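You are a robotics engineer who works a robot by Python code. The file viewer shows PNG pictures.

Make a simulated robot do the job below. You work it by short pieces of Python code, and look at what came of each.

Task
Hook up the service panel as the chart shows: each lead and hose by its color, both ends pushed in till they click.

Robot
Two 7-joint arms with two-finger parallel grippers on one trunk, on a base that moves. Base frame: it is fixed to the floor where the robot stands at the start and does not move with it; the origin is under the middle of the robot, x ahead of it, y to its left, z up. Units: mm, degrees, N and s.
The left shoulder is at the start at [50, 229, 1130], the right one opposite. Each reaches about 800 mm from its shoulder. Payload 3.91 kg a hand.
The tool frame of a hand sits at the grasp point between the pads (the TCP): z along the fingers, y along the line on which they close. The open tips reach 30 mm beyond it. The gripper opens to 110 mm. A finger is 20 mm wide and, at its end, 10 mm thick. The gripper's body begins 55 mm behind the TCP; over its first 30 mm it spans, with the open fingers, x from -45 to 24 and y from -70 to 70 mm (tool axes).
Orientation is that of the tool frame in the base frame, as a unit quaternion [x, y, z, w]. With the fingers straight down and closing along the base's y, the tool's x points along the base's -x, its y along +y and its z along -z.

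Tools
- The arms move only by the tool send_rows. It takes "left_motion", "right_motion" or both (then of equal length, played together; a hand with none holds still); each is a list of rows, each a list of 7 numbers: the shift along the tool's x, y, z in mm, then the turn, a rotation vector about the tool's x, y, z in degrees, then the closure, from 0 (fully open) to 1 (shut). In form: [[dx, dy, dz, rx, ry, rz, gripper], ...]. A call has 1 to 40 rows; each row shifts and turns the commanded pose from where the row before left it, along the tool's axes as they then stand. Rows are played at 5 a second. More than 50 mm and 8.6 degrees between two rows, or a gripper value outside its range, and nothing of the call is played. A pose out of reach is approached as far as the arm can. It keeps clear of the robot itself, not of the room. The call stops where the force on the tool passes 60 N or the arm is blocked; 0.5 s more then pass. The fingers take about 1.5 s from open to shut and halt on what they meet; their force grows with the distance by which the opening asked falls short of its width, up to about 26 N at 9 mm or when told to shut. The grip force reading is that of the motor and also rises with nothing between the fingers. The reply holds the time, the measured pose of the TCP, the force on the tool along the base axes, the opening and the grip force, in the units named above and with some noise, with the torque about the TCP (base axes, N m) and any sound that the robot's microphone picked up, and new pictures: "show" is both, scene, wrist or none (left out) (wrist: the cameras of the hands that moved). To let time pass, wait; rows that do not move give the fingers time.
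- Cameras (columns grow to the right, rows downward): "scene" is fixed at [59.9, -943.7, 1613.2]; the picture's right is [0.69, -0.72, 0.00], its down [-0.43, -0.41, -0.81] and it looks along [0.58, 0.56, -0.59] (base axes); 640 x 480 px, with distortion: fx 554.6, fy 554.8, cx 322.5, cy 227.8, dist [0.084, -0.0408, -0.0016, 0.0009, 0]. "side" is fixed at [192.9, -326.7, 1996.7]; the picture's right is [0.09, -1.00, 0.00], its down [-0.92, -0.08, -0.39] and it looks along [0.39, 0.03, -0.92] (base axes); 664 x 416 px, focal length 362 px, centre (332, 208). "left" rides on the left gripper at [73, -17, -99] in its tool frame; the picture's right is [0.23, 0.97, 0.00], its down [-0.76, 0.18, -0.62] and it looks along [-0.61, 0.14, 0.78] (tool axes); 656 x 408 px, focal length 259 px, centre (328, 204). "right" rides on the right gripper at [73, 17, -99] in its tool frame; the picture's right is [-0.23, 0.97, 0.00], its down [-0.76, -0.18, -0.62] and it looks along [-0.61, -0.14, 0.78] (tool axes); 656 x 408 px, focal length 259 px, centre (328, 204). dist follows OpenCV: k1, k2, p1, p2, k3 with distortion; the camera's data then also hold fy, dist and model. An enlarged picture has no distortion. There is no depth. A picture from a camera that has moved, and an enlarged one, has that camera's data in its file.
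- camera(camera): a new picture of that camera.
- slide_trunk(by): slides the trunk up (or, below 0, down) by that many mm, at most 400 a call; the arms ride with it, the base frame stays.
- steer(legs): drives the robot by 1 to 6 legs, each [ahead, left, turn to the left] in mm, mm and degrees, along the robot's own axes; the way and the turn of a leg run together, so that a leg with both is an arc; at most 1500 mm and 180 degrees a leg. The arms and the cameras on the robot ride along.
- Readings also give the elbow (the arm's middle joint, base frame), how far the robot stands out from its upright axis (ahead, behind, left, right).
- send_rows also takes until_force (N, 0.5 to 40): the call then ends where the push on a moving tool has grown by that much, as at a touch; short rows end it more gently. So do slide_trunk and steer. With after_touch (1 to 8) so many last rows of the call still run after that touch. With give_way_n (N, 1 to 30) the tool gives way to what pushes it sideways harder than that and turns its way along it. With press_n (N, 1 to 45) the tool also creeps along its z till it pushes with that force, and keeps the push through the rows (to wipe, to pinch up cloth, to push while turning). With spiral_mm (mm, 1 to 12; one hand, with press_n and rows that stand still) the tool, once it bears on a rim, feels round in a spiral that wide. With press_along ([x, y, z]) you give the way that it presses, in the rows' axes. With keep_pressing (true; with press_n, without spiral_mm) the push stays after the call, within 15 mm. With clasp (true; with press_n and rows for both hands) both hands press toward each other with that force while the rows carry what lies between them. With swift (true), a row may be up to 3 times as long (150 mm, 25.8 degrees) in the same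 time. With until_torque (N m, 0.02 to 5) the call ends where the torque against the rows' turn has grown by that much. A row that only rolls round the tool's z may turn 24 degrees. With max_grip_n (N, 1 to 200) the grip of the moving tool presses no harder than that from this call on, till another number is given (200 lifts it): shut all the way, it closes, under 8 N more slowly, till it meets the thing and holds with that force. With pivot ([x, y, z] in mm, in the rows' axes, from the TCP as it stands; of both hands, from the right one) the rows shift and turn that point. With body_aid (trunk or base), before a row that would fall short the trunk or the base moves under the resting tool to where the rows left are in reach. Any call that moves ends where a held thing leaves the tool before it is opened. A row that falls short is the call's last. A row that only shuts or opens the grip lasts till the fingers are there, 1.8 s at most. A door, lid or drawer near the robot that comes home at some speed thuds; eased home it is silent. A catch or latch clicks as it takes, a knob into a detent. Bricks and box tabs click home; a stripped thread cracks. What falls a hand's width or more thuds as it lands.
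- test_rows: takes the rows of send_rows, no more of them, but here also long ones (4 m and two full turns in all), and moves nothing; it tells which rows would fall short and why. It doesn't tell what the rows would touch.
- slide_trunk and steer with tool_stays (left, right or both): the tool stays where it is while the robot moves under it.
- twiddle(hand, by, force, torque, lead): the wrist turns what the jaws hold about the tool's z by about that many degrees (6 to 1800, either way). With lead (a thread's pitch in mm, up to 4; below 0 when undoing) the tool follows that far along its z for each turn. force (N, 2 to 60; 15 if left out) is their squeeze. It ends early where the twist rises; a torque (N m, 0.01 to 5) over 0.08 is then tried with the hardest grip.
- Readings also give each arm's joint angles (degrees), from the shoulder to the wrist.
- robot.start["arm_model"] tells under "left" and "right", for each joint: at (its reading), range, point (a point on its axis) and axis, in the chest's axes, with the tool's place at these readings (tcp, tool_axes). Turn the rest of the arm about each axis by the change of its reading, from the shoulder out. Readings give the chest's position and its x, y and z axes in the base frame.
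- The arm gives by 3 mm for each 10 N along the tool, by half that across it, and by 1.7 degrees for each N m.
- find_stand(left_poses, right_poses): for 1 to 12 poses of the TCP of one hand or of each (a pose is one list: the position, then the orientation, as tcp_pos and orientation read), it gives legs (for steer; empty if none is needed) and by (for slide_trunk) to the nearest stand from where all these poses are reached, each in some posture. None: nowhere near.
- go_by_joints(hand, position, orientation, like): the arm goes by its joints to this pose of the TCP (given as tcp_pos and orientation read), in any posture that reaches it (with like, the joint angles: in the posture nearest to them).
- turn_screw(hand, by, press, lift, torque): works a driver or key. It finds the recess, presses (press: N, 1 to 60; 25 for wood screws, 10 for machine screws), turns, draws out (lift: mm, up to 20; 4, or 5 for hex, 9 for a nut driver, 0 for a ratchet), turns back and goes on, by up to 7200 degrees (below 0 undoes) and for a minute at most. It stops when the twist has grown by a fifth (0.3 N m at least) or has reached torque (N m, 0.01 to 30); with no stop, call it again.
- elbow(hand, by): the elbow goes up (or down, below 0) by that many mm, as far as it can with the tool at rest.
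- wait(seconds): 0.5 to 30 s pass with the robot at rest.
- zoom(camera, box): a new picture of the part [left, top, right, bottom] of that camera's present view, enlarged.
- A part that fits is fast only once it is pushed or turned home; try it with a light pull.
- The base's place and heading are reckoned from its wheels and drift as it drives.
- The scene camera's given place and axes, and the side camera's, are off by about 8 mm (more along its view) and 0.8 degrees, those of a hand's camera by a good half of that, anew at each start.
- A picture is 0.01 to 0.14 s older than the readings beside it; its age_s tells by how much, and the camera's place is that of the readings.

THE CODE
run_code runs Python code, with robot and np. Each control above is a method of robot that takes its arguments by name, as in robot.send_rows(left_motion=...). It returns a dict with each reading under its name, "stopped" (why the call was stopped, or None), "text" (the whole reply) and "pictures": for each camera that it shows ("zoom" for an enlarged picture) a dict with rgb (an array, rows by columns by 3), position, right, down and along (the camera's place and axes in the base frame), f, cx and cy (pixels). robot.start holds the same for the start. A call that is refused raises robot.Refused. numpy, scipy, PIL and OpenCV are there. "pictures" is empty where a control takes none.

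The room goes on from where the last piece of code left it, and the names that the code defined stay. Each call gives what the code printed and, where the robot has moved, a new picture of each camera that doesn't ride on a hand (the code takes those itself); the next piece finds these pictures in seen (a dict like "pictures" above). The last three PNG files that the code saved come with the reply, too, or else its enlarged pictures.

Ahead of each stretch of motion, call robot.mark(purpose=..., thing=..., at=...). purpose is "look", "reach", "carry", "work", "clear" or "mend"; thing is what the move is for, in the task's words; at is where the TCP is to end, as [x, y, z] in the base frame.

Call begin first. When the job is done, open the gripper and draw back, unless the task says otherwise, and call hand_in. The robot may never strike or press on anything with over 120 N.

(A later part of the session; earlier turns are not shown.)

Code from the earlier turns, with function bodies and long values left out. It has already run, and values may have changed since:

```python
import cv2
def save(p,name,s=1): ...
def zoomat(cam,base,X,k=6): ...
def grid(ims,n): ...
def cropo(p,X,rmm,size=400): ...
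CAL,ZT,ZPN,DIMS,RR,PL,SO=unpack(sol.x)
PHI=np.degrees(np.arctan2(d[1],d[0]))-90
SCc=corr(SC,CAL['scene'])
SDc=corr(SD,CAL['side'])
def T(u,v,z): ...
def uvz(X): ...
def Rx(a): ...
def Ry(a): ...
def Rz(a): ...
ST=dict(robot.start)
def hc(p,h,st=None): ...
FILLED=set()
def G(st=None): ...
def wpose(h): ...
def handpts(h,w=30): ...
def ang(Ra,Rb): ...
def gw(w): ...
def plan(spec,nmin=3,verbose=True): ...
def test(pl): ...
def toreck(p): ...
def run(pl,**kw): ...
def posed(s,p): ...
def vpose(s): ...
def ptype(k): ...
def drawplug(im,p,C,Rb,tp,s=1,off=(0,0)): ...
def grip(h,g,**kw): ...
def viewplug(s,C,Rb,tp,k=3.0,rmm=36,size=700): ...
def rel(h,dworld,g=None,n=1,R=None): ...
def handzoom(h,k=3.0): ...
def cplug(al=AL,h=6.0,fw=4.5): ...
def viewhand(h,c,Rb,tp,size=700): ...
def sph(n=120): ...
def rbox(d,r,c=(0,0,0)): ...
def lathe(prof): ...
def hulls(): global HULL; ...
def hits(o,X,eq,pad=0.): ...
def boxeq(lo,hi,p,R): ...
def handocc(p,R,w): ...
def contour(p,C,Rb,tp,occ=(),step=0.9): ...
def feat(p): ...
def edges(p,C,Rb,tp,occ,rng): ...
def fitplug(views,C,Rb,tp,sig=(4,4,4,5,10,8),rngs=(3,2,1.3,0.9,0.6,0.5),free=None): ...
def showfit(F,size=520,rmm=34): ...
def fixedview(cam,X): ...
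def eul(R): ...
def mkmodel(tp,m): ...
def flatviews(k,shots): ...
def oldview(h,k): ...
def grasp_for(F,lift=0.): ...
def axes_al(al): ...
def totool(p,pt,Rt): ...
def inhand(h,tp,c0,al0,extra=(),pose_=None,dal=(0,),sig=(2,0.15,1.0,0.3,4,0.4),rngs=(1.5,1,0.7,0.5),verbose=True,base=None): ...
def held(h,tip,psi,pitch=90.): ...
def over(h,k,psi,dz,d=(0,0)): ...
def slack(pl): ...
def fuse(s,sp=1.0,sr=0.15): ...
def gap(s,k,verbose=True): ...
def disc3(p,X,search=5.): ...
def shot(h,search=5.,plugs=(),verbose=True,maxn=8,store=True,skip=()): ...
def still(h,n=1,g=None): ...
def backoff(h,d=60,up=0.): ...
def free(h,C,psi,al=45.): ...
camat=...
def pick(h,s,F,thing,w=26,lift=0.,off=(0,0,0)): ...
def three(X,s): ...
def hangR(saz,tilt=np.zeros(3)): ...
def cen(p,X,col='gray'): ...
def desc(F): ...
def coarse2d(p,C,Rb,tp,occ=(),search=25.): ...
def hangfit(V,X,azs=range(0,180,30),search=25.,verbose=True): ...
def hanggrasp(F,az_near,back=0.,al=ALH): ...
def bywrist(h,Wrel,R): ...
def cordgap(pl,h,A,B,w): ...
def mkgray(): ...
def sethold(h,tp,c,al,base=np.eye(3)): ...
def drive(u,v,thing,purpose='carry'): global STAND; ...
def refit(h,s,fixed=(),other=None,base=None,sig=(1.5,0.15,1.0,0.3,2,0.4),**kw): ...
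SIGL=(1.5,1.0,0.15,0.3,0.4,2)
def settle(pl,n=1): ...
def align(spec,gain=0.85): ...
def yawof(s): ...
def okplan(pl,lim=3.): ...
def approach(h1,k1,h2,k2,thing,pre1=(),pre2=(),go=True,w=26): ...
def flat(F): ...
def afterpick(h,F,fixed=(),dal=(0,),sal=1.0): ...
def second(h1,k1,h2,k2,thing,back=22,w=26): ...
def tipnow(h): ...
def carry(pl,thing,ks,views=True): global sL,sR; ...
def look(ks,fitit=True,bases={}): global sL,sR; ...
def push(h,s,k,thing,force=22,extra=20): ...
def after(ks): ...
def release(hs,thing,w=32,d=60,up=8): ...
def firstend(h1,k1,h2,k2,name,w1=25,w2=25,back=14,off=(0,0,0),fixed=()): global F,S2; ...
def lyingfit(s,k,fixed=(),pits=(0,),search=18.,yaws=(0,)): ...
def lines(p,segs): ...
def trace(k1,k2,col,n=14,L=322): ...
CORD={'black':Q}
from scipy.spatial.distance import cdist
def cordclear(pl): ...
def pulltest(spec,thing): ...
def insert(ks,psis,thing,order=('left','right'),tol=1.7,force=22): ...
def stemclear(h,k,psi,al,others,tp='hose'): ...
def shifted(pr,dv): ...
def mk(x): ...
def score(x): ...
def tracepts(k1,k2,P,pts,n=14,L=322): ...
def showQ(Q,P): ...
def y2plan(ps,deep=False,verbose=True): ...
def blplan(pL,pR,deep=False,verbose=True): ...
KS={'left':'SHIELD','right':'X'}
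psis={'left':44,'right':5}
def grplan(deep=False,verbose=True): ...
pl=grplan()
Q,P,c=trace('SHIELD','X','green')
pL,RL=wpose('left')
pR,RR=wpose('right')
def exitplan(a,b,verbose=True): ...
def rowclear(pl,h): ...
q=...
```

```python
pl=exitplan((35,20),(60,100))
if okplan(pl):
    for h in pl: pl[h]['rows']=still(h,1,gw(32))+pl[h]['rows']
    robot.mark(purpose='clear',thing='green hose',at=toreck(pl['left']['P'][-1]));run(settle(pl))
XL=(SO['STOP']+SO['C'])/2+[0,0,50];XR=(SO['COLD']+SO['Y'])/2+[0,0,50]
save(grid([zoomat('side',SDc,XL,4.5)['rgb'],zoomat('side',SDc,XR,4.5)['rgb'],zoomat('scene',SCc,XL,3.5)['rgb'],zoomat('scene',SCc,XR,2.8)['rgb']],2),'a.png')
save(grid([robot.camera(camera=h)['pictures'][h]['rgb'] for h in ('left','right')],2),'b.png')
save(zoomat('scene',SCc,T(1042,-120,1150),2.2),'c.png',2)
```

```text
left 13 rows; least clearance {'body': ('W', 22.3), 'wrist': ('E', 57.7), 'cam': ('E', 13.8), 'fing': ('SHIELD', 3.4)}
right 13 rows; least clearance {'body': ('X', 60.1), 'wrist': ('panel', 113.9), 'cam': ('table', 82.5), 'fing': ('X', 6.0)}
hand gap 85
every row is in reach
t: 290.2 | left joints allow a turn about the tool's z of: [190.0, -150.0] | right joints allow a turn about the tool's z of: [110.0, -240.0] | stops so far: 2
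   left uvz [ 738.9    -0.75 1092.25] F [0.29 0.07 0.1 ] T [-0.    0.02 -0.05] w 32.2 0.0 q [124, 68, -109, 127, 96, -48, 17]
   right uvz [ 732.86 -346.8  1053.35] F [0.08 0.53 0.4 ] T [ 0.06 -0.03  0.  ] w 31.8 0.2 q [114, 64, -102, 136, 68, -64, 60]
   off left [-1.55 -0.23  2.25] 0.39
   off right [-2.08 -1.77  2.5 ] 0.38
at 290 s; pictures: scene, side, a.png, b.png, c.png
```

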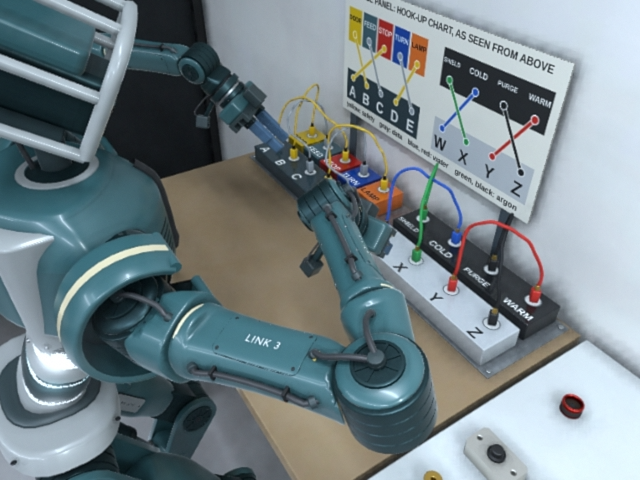

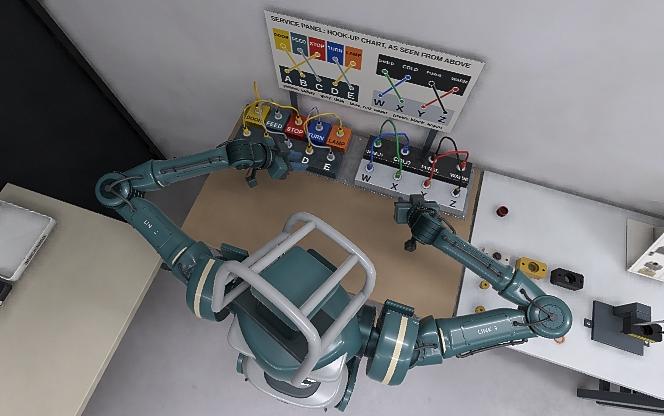

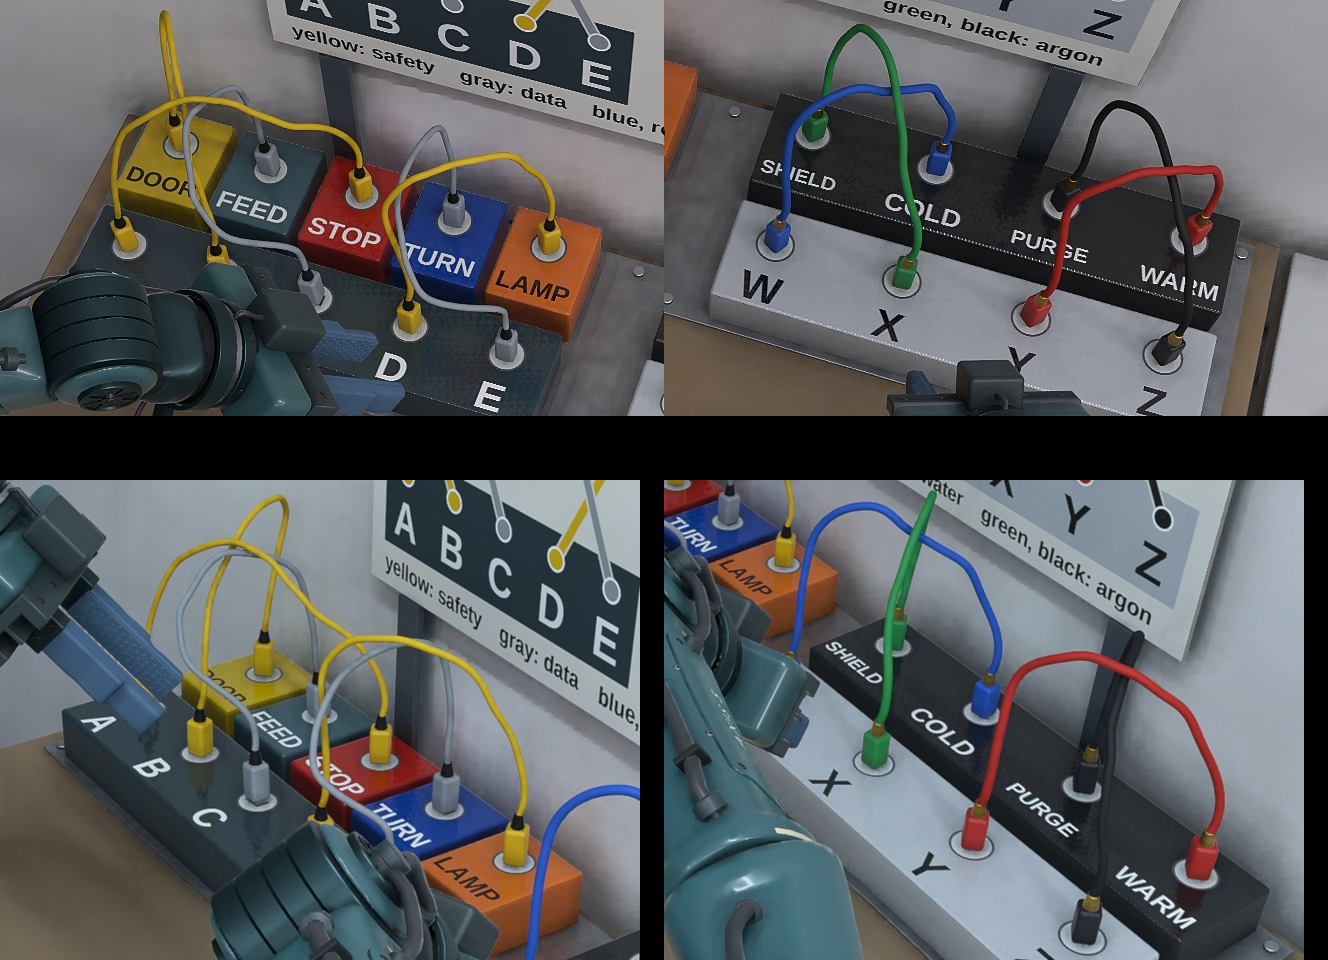

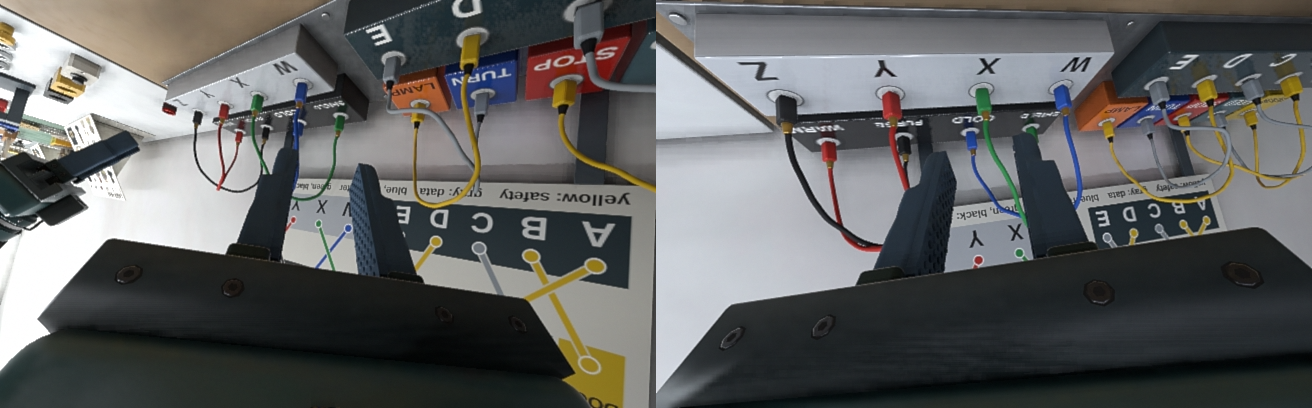

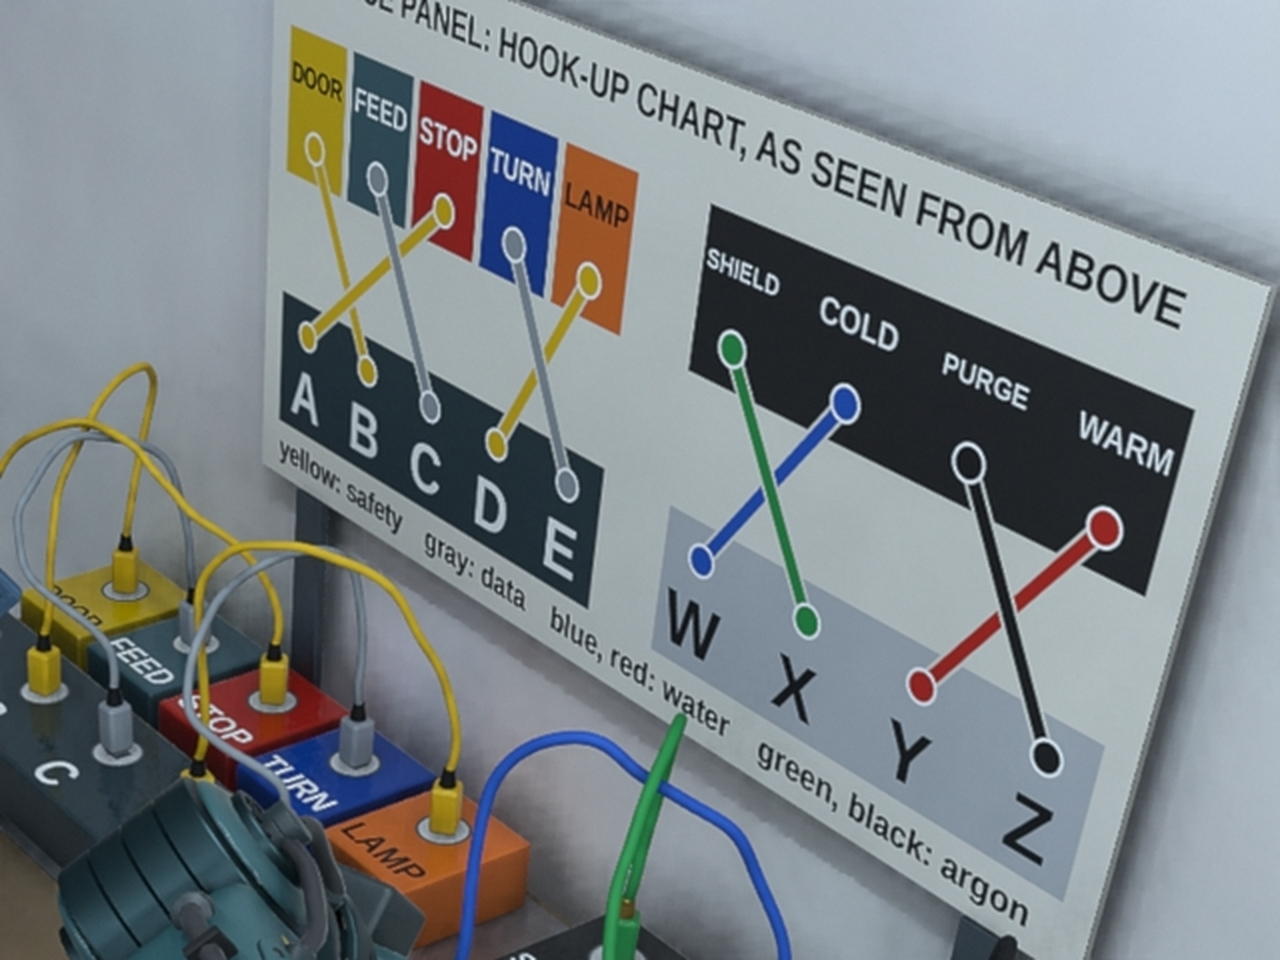

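```python
TP={**{k:'yellow' for k in ['DOOR','B','STOP','A','LAMP','D']},**{k:'gray' for k in ['FEED','C','TURN','E']},**{k:'hose' for k in ['SHIELD','X','COLD','W','PURGE','Z','WARM','Y']}}
hid={'A','D','E','W','SHIELD'};ims=[]
for k,tp in TP.items():
    C=SO[k]+[0,0,14];cam='side' if k in hid else 'scene';v=fixedview(cam,C)
    occ=[boxeq([-60,-60,-60],[60,60,0.2],SO[k],Rz(PHI))];best=None
    for az in ((0,) if tp=='gray' else range(0,90,15)):
        Rb=Rz(PHI+az+(90 if tp=='gray' else 0))@Ry(90)
        try: Fk=fitplug([(v,occ,1,0.4)],C,Rb,tp,sig=(4,0.4,0.4,8,1,1),rngs=(2.5,1.5,1,0.6))
        except Exception as e: continue
        if best is None or Fk['score'][0]>best['score'][0]: best=Fk
    print(k,cam,'height above seated',round(float(best['C'][2]-C[2]),1),best['score'])
    im=showfit(best,260,32)[0].copy();cv2.putText(im,k,(4,18),0,0.6,(255,255,0),2);ims.append(im)
save(grid(ims,6),'a.png')
```

```text
DOOR scene height above seated -0.6 [1.0]
B scene height above seated -0.5 [1.0]
STOP scene height above seated -0.1 [1.0]
A side height above seated 0.6 [1.0]
LAMP scene height above seated -0.3 [1.0]
D side height above seated 0.8 [1.0]
FEED scene height above seated 0.2 [0.82]
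C scene height above seated 3.1 [0.92]
TURN scene height above seated 0.0 [0.92]
E side height above seated -0.2 [0.93]
SHIELD side height above seated -0.4 [1.0]
X scene height above seated -0.3 [1.0]
COLD scene height above seated 0.2 [1.0]
W side height above seated 0.4 [1.0]
PURGE scene height above seated 0.1 [0.83]
Z scene height above seated -0.3 [0.98]
WARM scene height above seated -0.0 [1.0]
Y scene height above seated -0.0 [1.0]
at 290 s; pictures: a.png
```

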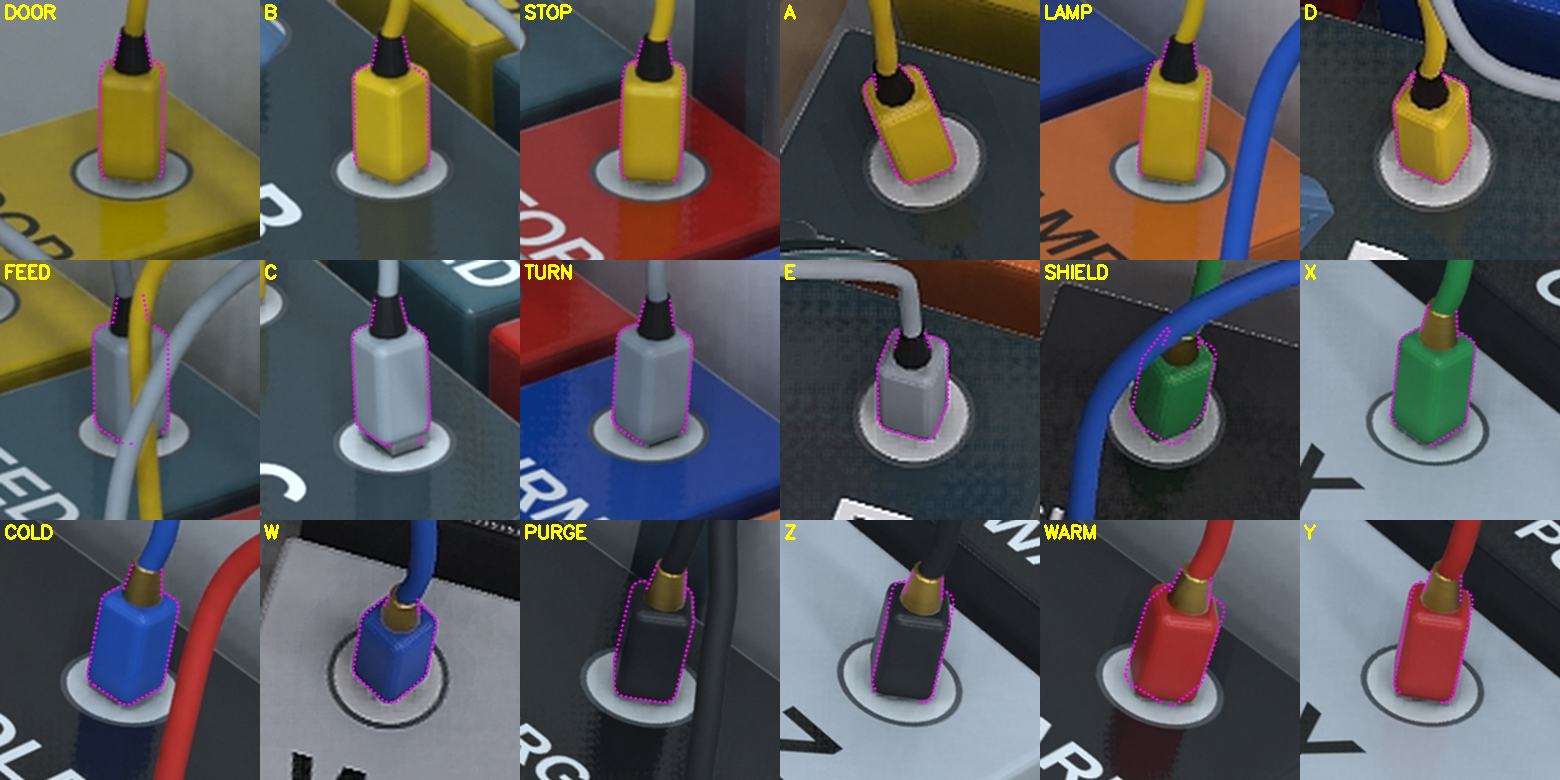

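```python
sL=shot('left');sR=shot('right')
C=SO['C']+[0,0,14];ims=[]
pt,Rt=fuse(sL);vL=camat(sL,zoomat('left',hc(sL['base'],'left'),C,5),pt,Rt)
pt,Rt=fuse(sR);vR=camat(sR,zoomat('right',hc(sR['base'],'right'),C,6),pt,Rt)
vS=fixedview('scene',C);vD=fixedview('side',C)
occ=[boxeq([-60,-60,-60],[60,60,0.2],SO['C'],Rz(PHI))]
FC=fitplug([(vS,occ,1,0.4),(vR,occ,1,0.4),(vL,occ,1,0.4)],C+[0,0,3],Rz(PHI+90)@Ry(90),'gray',sig=(4,0.6,0.6,8,2,2),rngs=(2.5,1.5,1,0.6))
print(*desc(FC),uvz(FC['C']-C))
save(grid([cropo(v,C,34,520)[0] for v in (vS,vR,vL,vD)]+showfit(FC,520,34)[1:],3),'a.png')
```

```text
left D:1.010/0.6 E:1.008/0.6 STOP:1.004/0.7 TURN:1.004/0.7 W:1.011/0.6 LAMP:1.004/0.6 SHIELD:1.010/0.6 X:1.011/0.6 
right Y:1.009/0.7 X:1.009/0.7 Z:1.009/0.7 W:1.009/0.7 COLD:1.010/0.8 WARM:1.008/0.7 SHIELD:1.009/0.7 E:1.007/0.7 
C [891.72 106.49 915.29] axis [-0.02 -0.07 -1.  ] s az 178.9 [0.92, 0.68, 0.89] [ 0.43  0.33 -0.03  0.55  0.1  -0.27] [-0.63  1.08  3.24]
at 290 s; pictures: a.png
```

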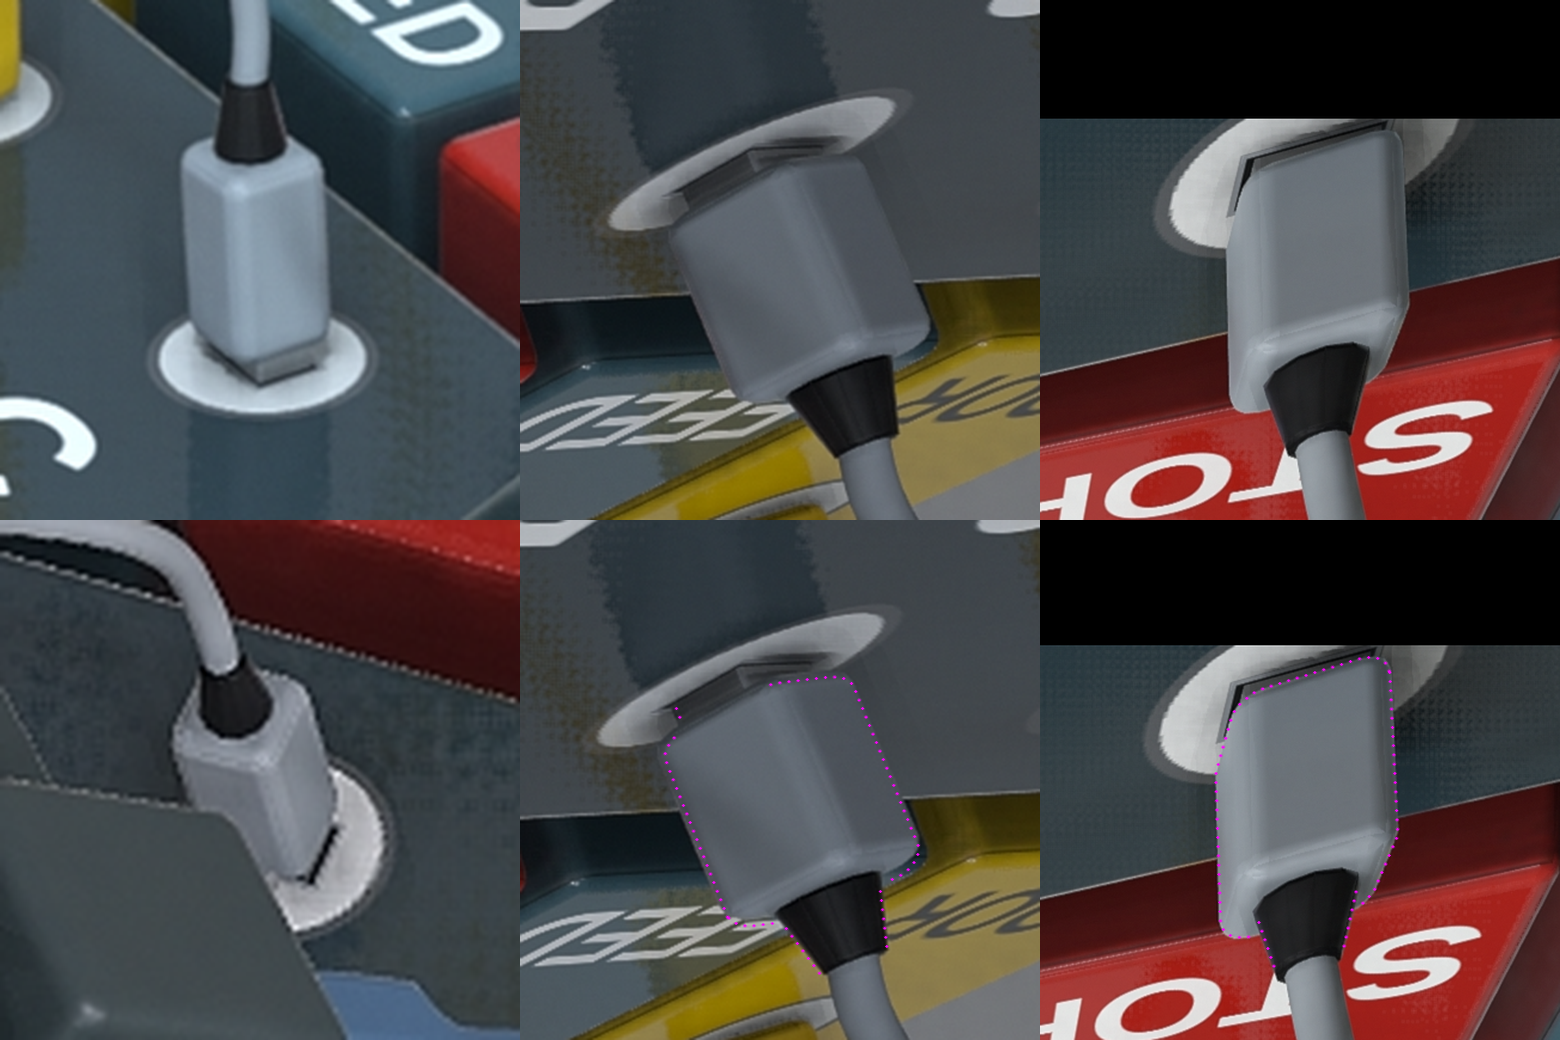

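```python
sethold('left','gray',[0,0,29.],45,Rx(90))
gp,gR=held('left',SO['C']+T(-0.3,0.6,-13+3.2),0)
pre=(gp-42*gR[:,2],gR)
pl=plan({'left':dict(wps=[(gp-125*gR[:,2]+T(0,-15,0),Rz(-6)@gR),pre],g=gw(32))});rowclear(pl,'left');print(okplan(pl))
t=plan({'left':dict(wps=[(gp-125*gR[:,2]+T(0,-15,0),Rz(-6)@gR),pre,(gp,gR),(gp-[0,0,3.2],gR)],g=gw(32),skip=('C',))});rowclear(t,'left');test(t)
print(np.round([uvz(p) for p in pl['left']['P']]).tolist(),[round(ang(R,gR)) for R in pl['left']['R']],ang(wpose('left')[1],Rz(-6)@gR),ang(wpose('left')[1],gR))
```

```text
left 10 rows; least clearance {'body': ('C', 102.4), 'wrist': ('panel', 153.8), 'cam': ('table', 107.0), 'fing': ('C', 18.5)}
   left gray1 [172, 167, 150, 129, 109, 88, 68, 47, 31, 25, 24]
every row is in reach
True
left 11 rows; least clearance {'body': ('B', 60.0), 'wrist': ('panel', 109.5), 'cam': ('table', 74.1), 'fing': ('panel', 6.2)}
   left gray1 [172, 166, 150, 129, 108, 87, 68, 47, 30, 22, 15, 8]
every row is in reach
[[738.0, -0.0, 1092.0], [740.0, 4.0, 1089.0], [746.0, 16.0, 1080.0], [754.0, 32.0, 1069.0], [762.0, 47.0, 1057.0], [770.0, 63.0, 1045.0], [780.0, 78.0, 1031.0], [795.0, 90.0, 1014.0], [817.0, 99.0, 991.0], [835.0, 104.0, 972.0], [842.0, 106.0, 965.0]] [45, 43, 38, 31, 25, 18, 12, 6, 3, 1, 0] 38.97715385235621 44.97534649649438
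at 290 s; pictures: scene, side
```

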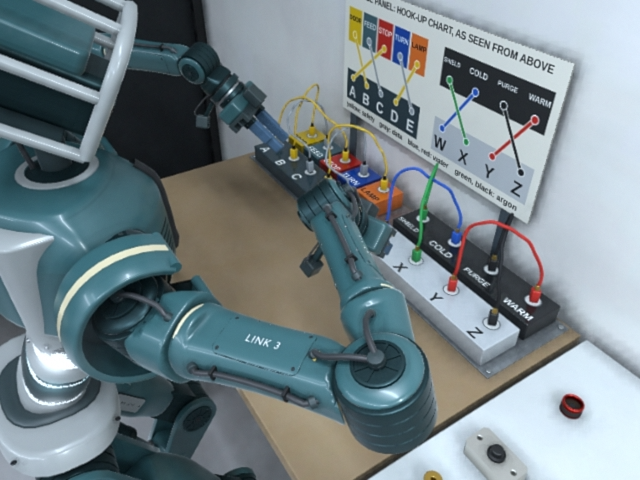

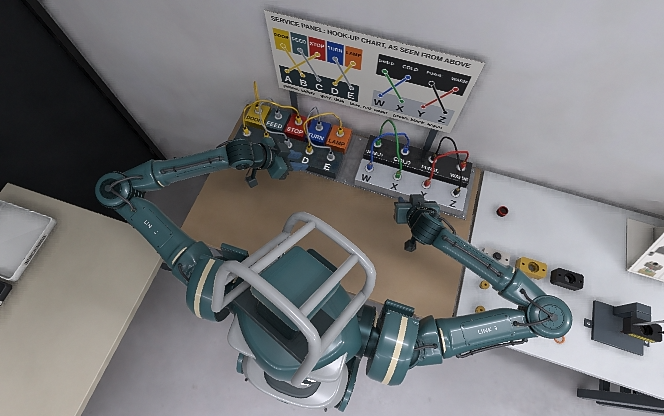

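```python
sethold('left','gray',[0,0,29.],50,Rx(90))
gp,gR=held('left',SO['C']+T(-0.3,0.6,-13+3.2),0)
pre=(gp-42*gR[:,2],gR)
t=plan({'left':dict(wps=[(gp-125*gR[:,2]+T(0,-15,0),Rz(-6)@gR),pre,(gp,gR),(gp-[0,0,3.2],gR)],g=gw(32),skip=('C',))});rowclear(t,'left')
pl=plan({'left':dict(wps=[(gp-125*gR[:,2]+T(0,-15,0),Rz(-6)@gR),pre],g=gw(32))})
if 'every' in test(t)['text'] and okplan(pl):
    robot.mark(purpose='mend',thing='gray plug standing proud in C',at=toreck(gp));run(settle(pl))
    sL=shot('left');pt,Rt=fuse(sL);print(uvz(pt-pre[0]),ang(Rt,gR))
    vL=camat(sL,zoomat('left',hc(sL['base'],'left'),C,3.2),pt,Rt)
    FC2=fitplug([(vL,occ+handocc(pt,Rt,32),1,0.2)],FC['C'],FC['R'],'gray',sig=(1.5,0.6,0.6,3,2,2),rngs=(1.5,1,0.6))
    print(*desc(FC2),uvz(FC2['C']-C))
    save(grid(showfit(FC2,560,40)+[sL['base']['rgb'],zoomat('scene',SCc,C+[0,0,50],5)['rgb'],zoomat('side',SDc,C+[0,0,50],5)['rgb']],2),'a.png')
```

```text
left 11 rows; least clearance {'body': ('panel', 55.0), 'wrist': ('panel', 105.2), 'cam': ('table', 60.8), 'fing': ('panel', 5.7)}
   left gray1 [172, 167, 150, 130, 110, 90, 73, 55, 36, 24, 18, 13]
left 10 rows; least clearance {'body': ('panel', 97.4), 'wrist': ('table', 146.6), 'cam': ('table', 91.0), 'fing': ('C', 19.8)}
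every row is in reach
every row is in reach
t: 292.8 | left joints allow a turn about the tool's z of: [270.0, -100.0] | stops so far: 2
   left uvz [839.75 104.34 961.35] F [-0.24 -0.27 -0.1 ] T [-0.04  0.    0.  ] w 32.2 0.0 q [105, 62, -118, 117, 38, -52, 78]
   off left [ 1.88 -1.53 -0.03] 0.24
left C:1.004/0.7 D:1.003/0.6 B:1.003/0.7 E:1.002/0.6 A:1.001/0.8 TURN:0.998/0.7 FEED:1.007/0.7 LAMP:0.998/0.6 
[ 1.33 -1.24 -0.17] 0.1889369909199443
C [891.38 106.42 914.99] axis [-0.02 -0.06 -1.  ] s az 176.6 [0.88] [-0. -0.] [-0.96  1.01  2.93]
at 293 s; pictures: scene, side, a.png
```

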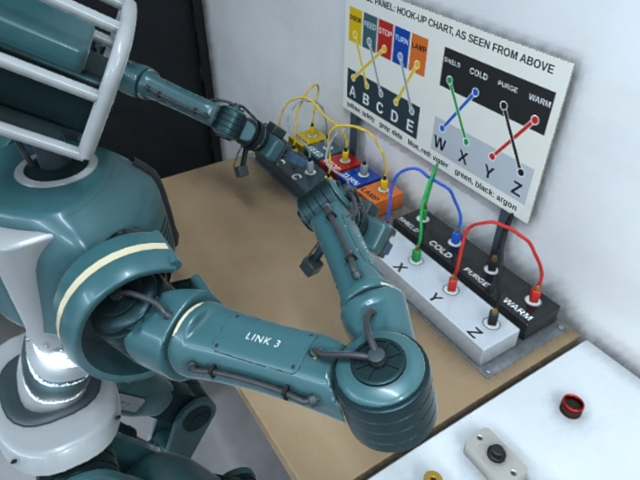

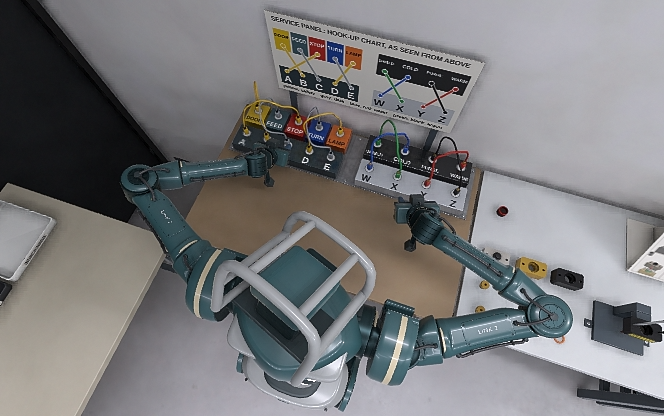

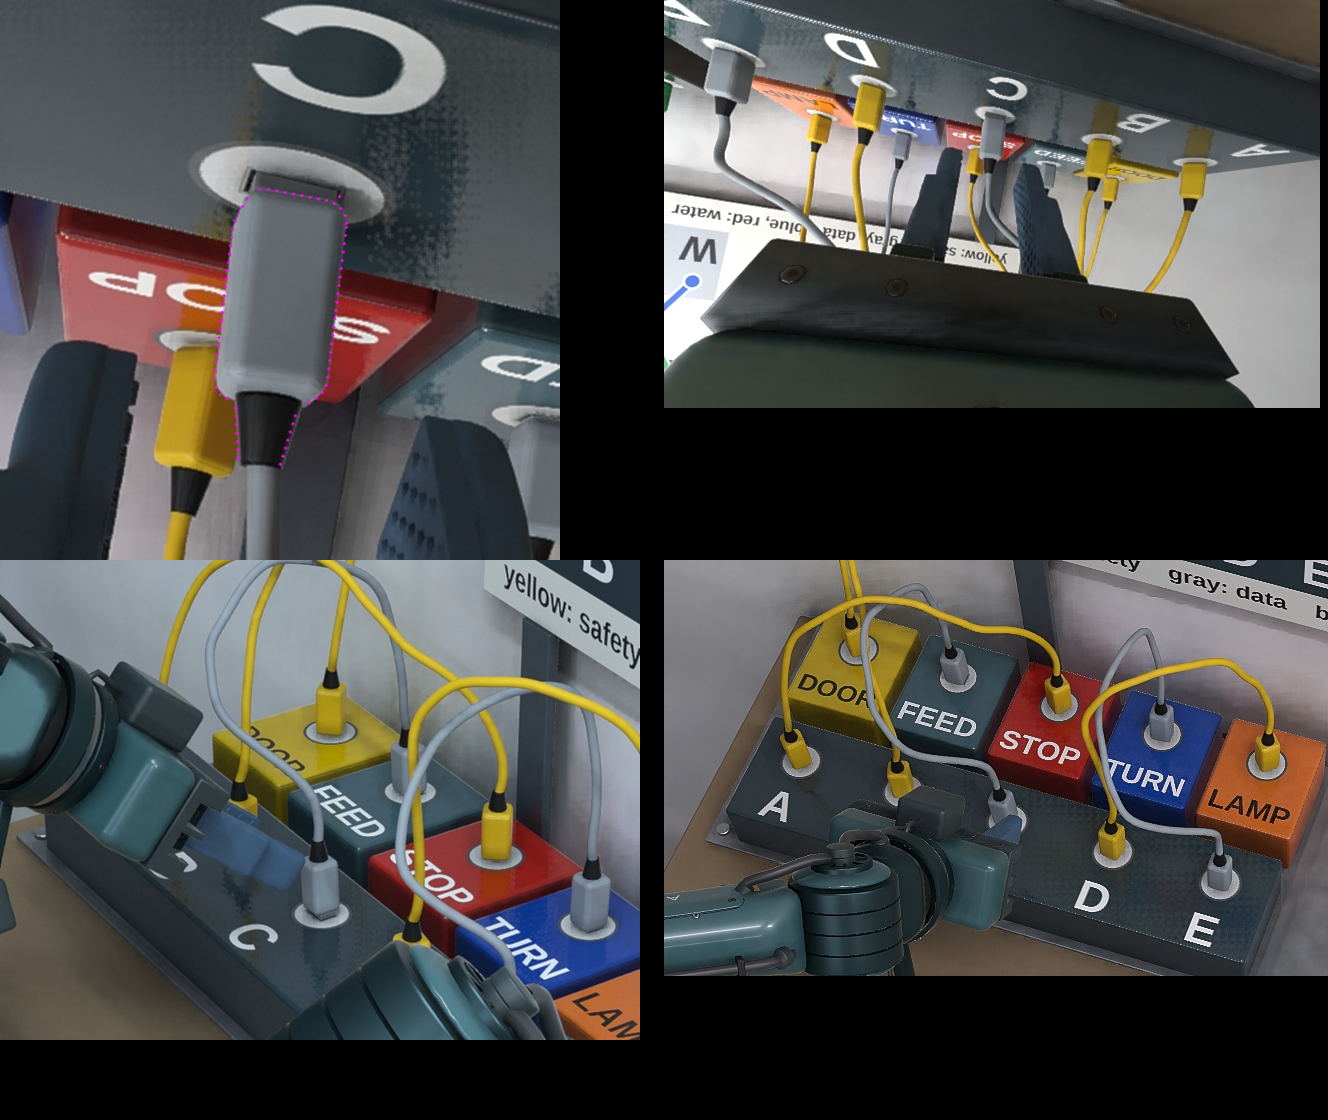

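```python
pl=plan({'left':dict(start=(pt,Rt),wps=[(gp,gR)],g=gw(32),n=4)},verbose=False)
robot.mark(purpose='mend',thing='gray plug standing proud in C',at=toreck(gp))
r=run(settle(pl),until_force=6)
s=shot('left',store=False,verbose=False);d,_,_=gap(s,'C')
if r['stopped'] is None and abs(uvz(d)[1]-0.4)<1.8:
    grip('left',1.0);s=shot('left',store=False,verbose=False);d,pt,Rt=gap(s,'C')
    robot.mark(purpose='mend',thing='gray plug pressed home in C',at=toreck(pt-[0,0,3.2]))
    r=run({'left':dict(rows=rel('left',[0,0,-24],n=8,R=Rt))},until_force=22);print(r.get('heard'))
    s=shot('left',store=False,verbose=False);d2,pt2,_=gap(s,'C');print('went down',uvz(pt2-pt))
save(grid([handzoom('left',2.5)['rgb'],zoomat('scene',SCc,C,6)['rgb']],2),'a.png')
```

```text
t: 294.8 | left joints allow a turn about the tool's z of: [270.0, -110.0] | stops so far: 2
   left uvz [869.8  105.89 934.85] F [0.98 1.06 0.2 ] T [ 0.03  0.02 -0.03] w 32.2 0.1 q [101, 57, -118, 109, 36, -47, 80]
   off left [ 0.17 -0.24  1.27] 0.2
left C tip-socket [-0.85  0.67 -8.61] axis [-0.19  0.01] seen
t: 295.6 | left joints allow a turn about the tool's z of: [270.0, -110.0] | stops so far: 2
   left uvz [869.81 105.38 935.45] F [ 0.29 -0.75  0.5 ] T [-0.02  0.   -0.03] w 13.5 26.0 q [100, 58, -118, 109, 35, -47, 80]
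left C tip-socket [-1.07 -0.26 -8.87] axis [0.13 0.02] seen
t: 297.7 | left joints allow a turn about the tool's z of: [270.0, -200.0] | stops so far: 2 | stopped in row 8 (left hand): the force on the tool changed by as much as was asked; the commanded pose now lies on the row's line, as far along as the tool got
   left uvz [869.74 107.   931.95] F [-2.35 -3.04  2.  ] T [-0.08  0.03 -0.07] w 13.5 26.4 q [99, 58, -118, 109, 32, -46, 82]
None
left C tip-socket [  0.54   0.1  -11.85] axis [ 1.18 -0.04] NOT SEEN
went down [ 0.78  0.53 -3.39]
at 298 s; pictures: scene, side, a.png
```

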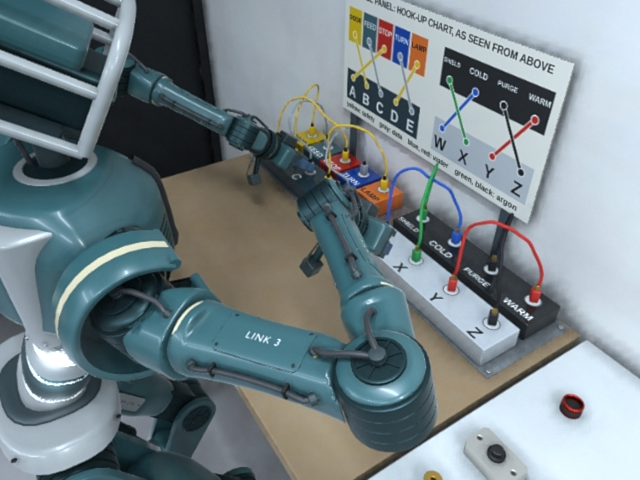

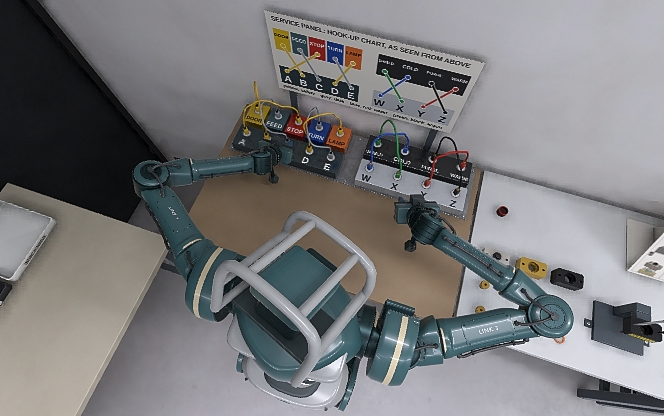

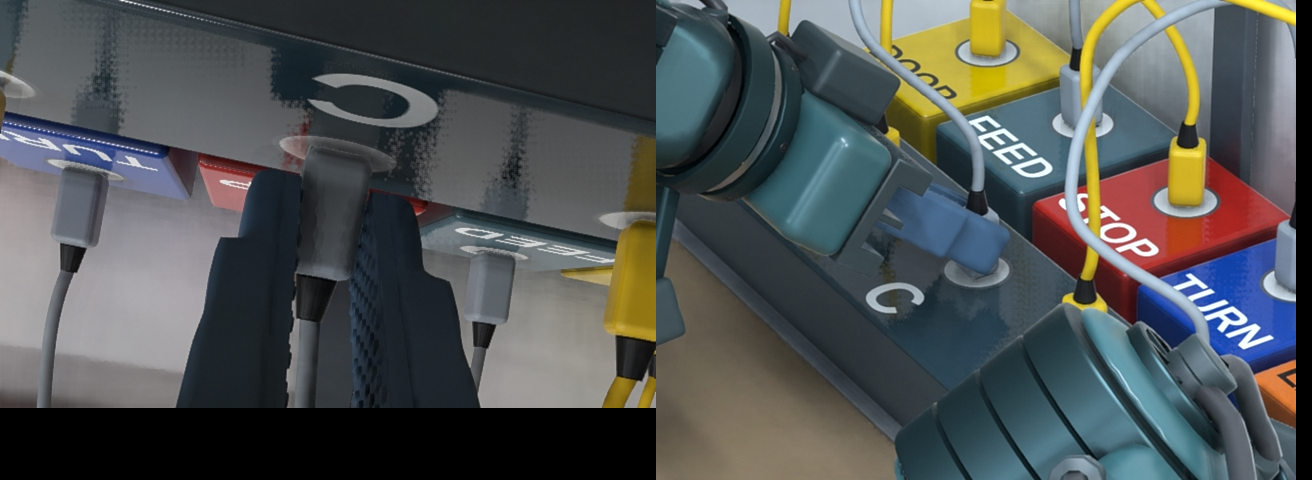

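```python
pulltest({'left':'C'},'gray plug in C')
save(grid([handzoom('left',3.5)['rgb'],zoomat('right',hc(robot.camera(camera='right')['pictures']['right'],'right'),C,6)['rgb']],2),'a.png')
```

```text
t: 298.5 | left joints allow a turn about the tool's z of: [270.0, -200.0] | stops so far: 2
   left uvz [870.16 105.66 931.45] F [ 2.96 -4.12  0.1 ] T [-0.15 -0.05 -0.08] w 13.5 26.1 q [100, 57, -118, 109, 35, -46, 81]
left C tip-socket [ -0.28  -0.21 -11.49] axis [-0.02 -0.27] NOT SEEN
at 299 s; pictures: scene, side, a.png
```

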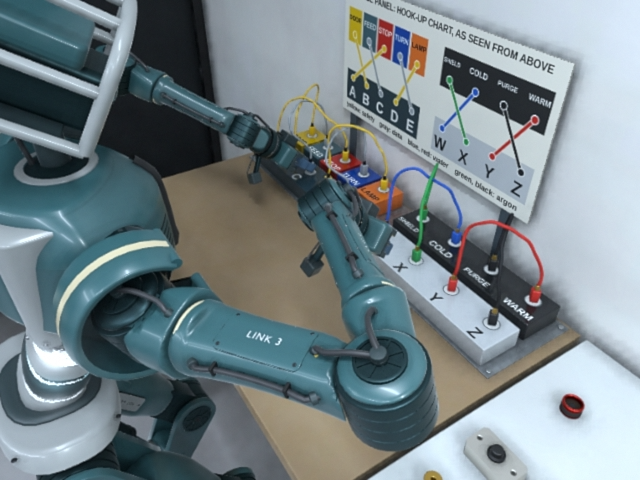

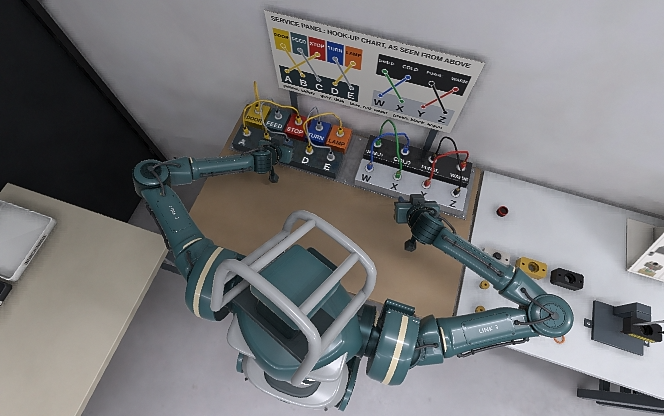

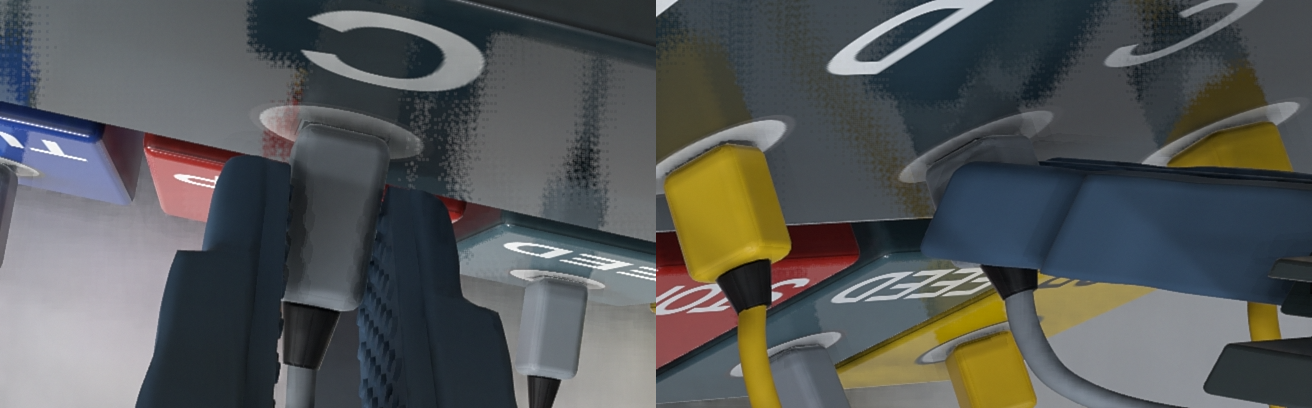

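```python
robot.mark(purpose='work',thing='gray plug in C, light pull',at=toreck(wpose('left')[0]))
r=run({'left':dict(rows=rel('left',[0,0,3.2],n=2)+still('left',2))})
s=shot('left',store=False,verbose=False);gap(s,'C')
save(grid([handzoom('left',3.5)['rgb'],zoomat('right',hc(robot.camera(camera='right')['pictures']['right'],'right'),C,6)['rgb']],2),'a.png')
```

```text
t: 299.4 | left joints allow a turn about the tool's z of: [270.0, -110.0] | stops so far: 2
   left uvz [870.55 105.76 931.85] F [ 1.99 -4.35 -4.6 ] T [-0.15  0.09 -0.07] w 13.5 26.2 q [100, 57, -118, 109, 36, -46, 80]
left C tip-socket [  0.04   0.15 -11.43] axis [-0.52 -0.28] NOT SEEN
at 299 s; pictures: scene, side, a.png
```

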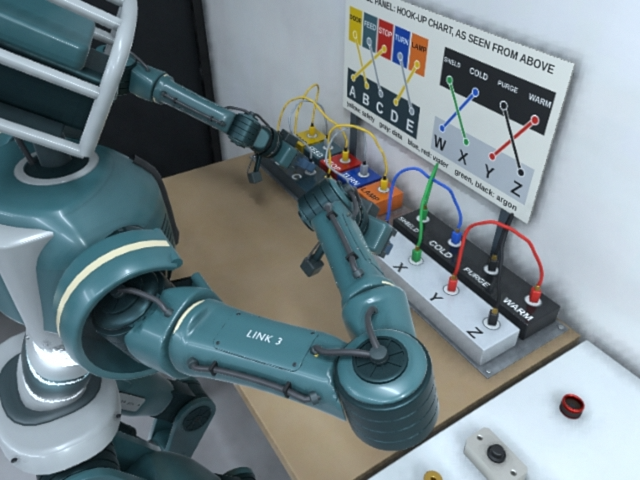

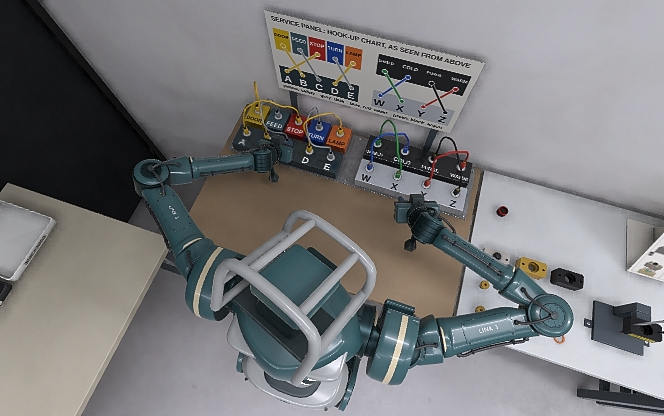

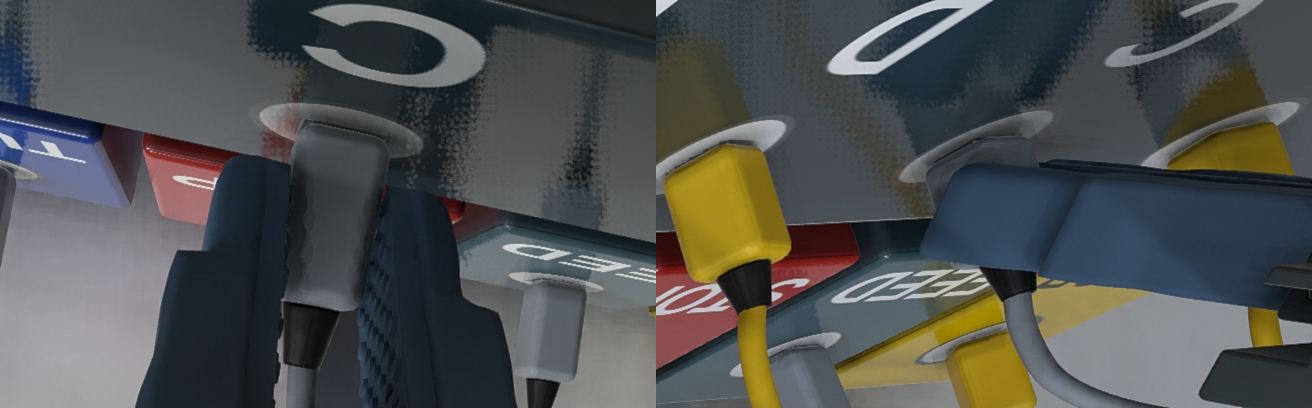

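```python
Fb=np.array(ST['left_ft_force']);Rg,_=G();dw=Rg@np.r_[Fb[:2]*0.42,0]+[0,0,1.8]
r=run({'left':dict(rows=rel('left',dw,n=2)+still('left',2))})
s=shot('left',store=False,verbose=False);gap(s,'C');print(r.get('heard'))
save(grid([handzoom('left',3.5)['rgb'],zoomat('right',hc(robot.camera(camera='right')['pictures']['right'],'right'),C,6)['rgb']],2),'a.png')
```

```text
t: 300.3 | left joints allow a turn about the tool's z of: [270.0, -110.0] | stops so far: 2
   left uvz [871.39 105.65 933.55] F [ 2.39 -1.37 -5.4 ] T [-0.12  0.1  -0.04] w 13.5 26.3 q [100, 57, -118, 109, 36, -47, 80]
left C tip-socket [  0.18   0.19 -11.16] axis [-0.58  0.02] seen
None
at 300 s; pictures: scene, side, a.png
```

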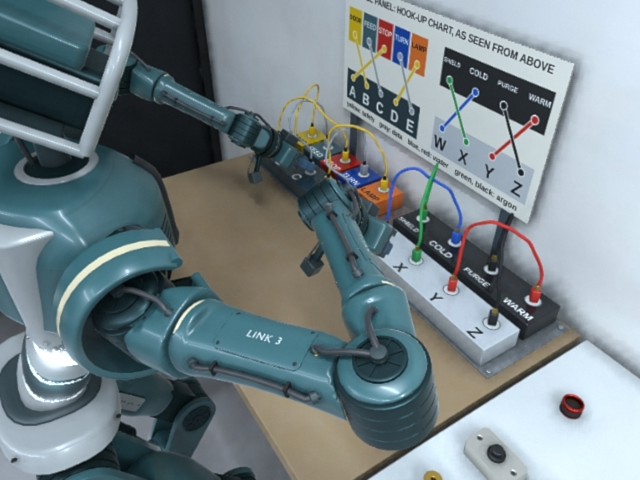

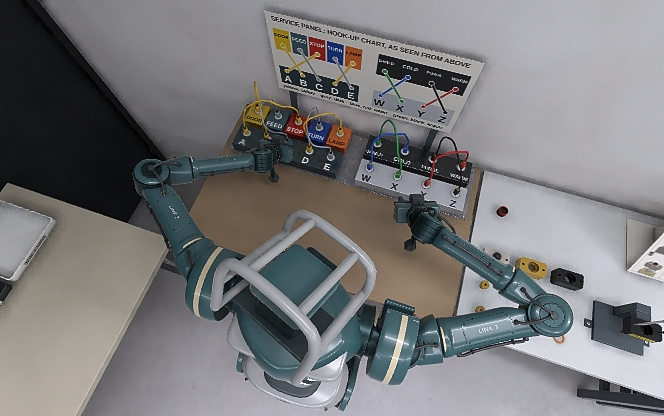

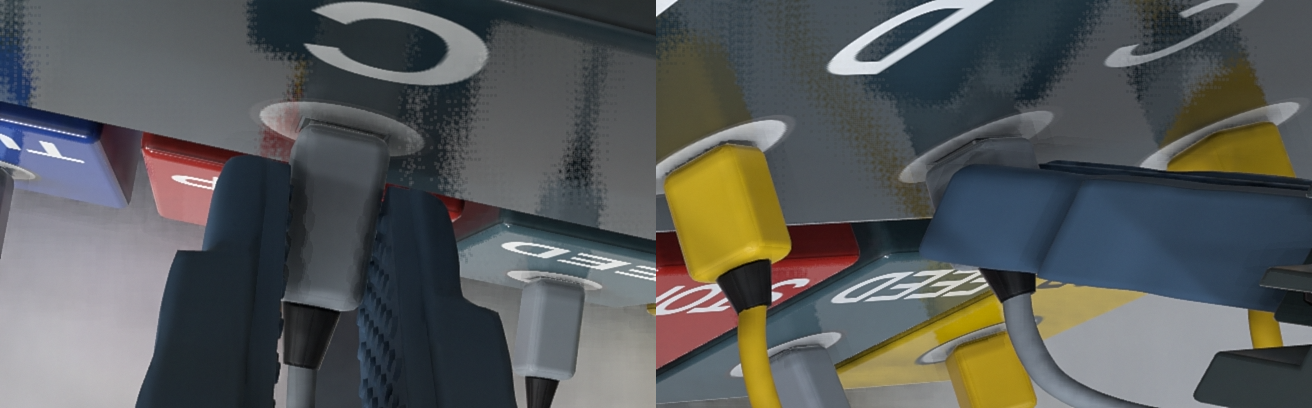

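```python
robot.mark(purpose='mend',thing='gray plug lifted clear of C',at=toreck(wpose('left')[0]+[0,0,18]))
r=run({'left':dict(rows=rel('left',[0,0,16],n=5)+still('left',2))});print(r.get('heard'))
FILLED.discard('C')
sL=shot('left');sR=shot('right',verbose=False)
sethold('left','gray',[0.8,0,29.7],50,Rx(90))
Fh=refit('left',sL,fixed=['scene'],other=sR,base=Rx(90),sig=SIGL);gap(sL,'C')
save(grid(showfit(Fh,534,42),3),'a.png')
```

```text
t: 301.8 | left joints allow a turn about the tool's z of: [270.0, -110.0] | heard: pop | stops so far: 2
   left uvz [870.87 104.81 956.35] F [-0.51 -0.43 -0.5 ] T [-0.02  0.04 -0.02] w 13.5 26.3 q [103, 58, -117, 110, 39, -48, 78]
pop
left C:1.008/1.0 D:1.004/0.6 B:1.005/0.7 A:1.003/0.8 TURN:1.000/0.7 FEED:1.007/0.7 LAMP:1.000/0.6 
left c [ 0.66  0.03 30.1 ] alpha 52.1 ay 0.001 tip [21.97  0.05 46.67] sd [0.18 0.12 0.19] shift [ 0.05  0.02  0.01  0.32 -0.2   0.05] [0.95, 0.71, 0.8]
left C tip-socket [-0.65  0.33 11.29] axis [-2.03  0.11] seen
at 302 s; pictures: scene, side, a.png
```

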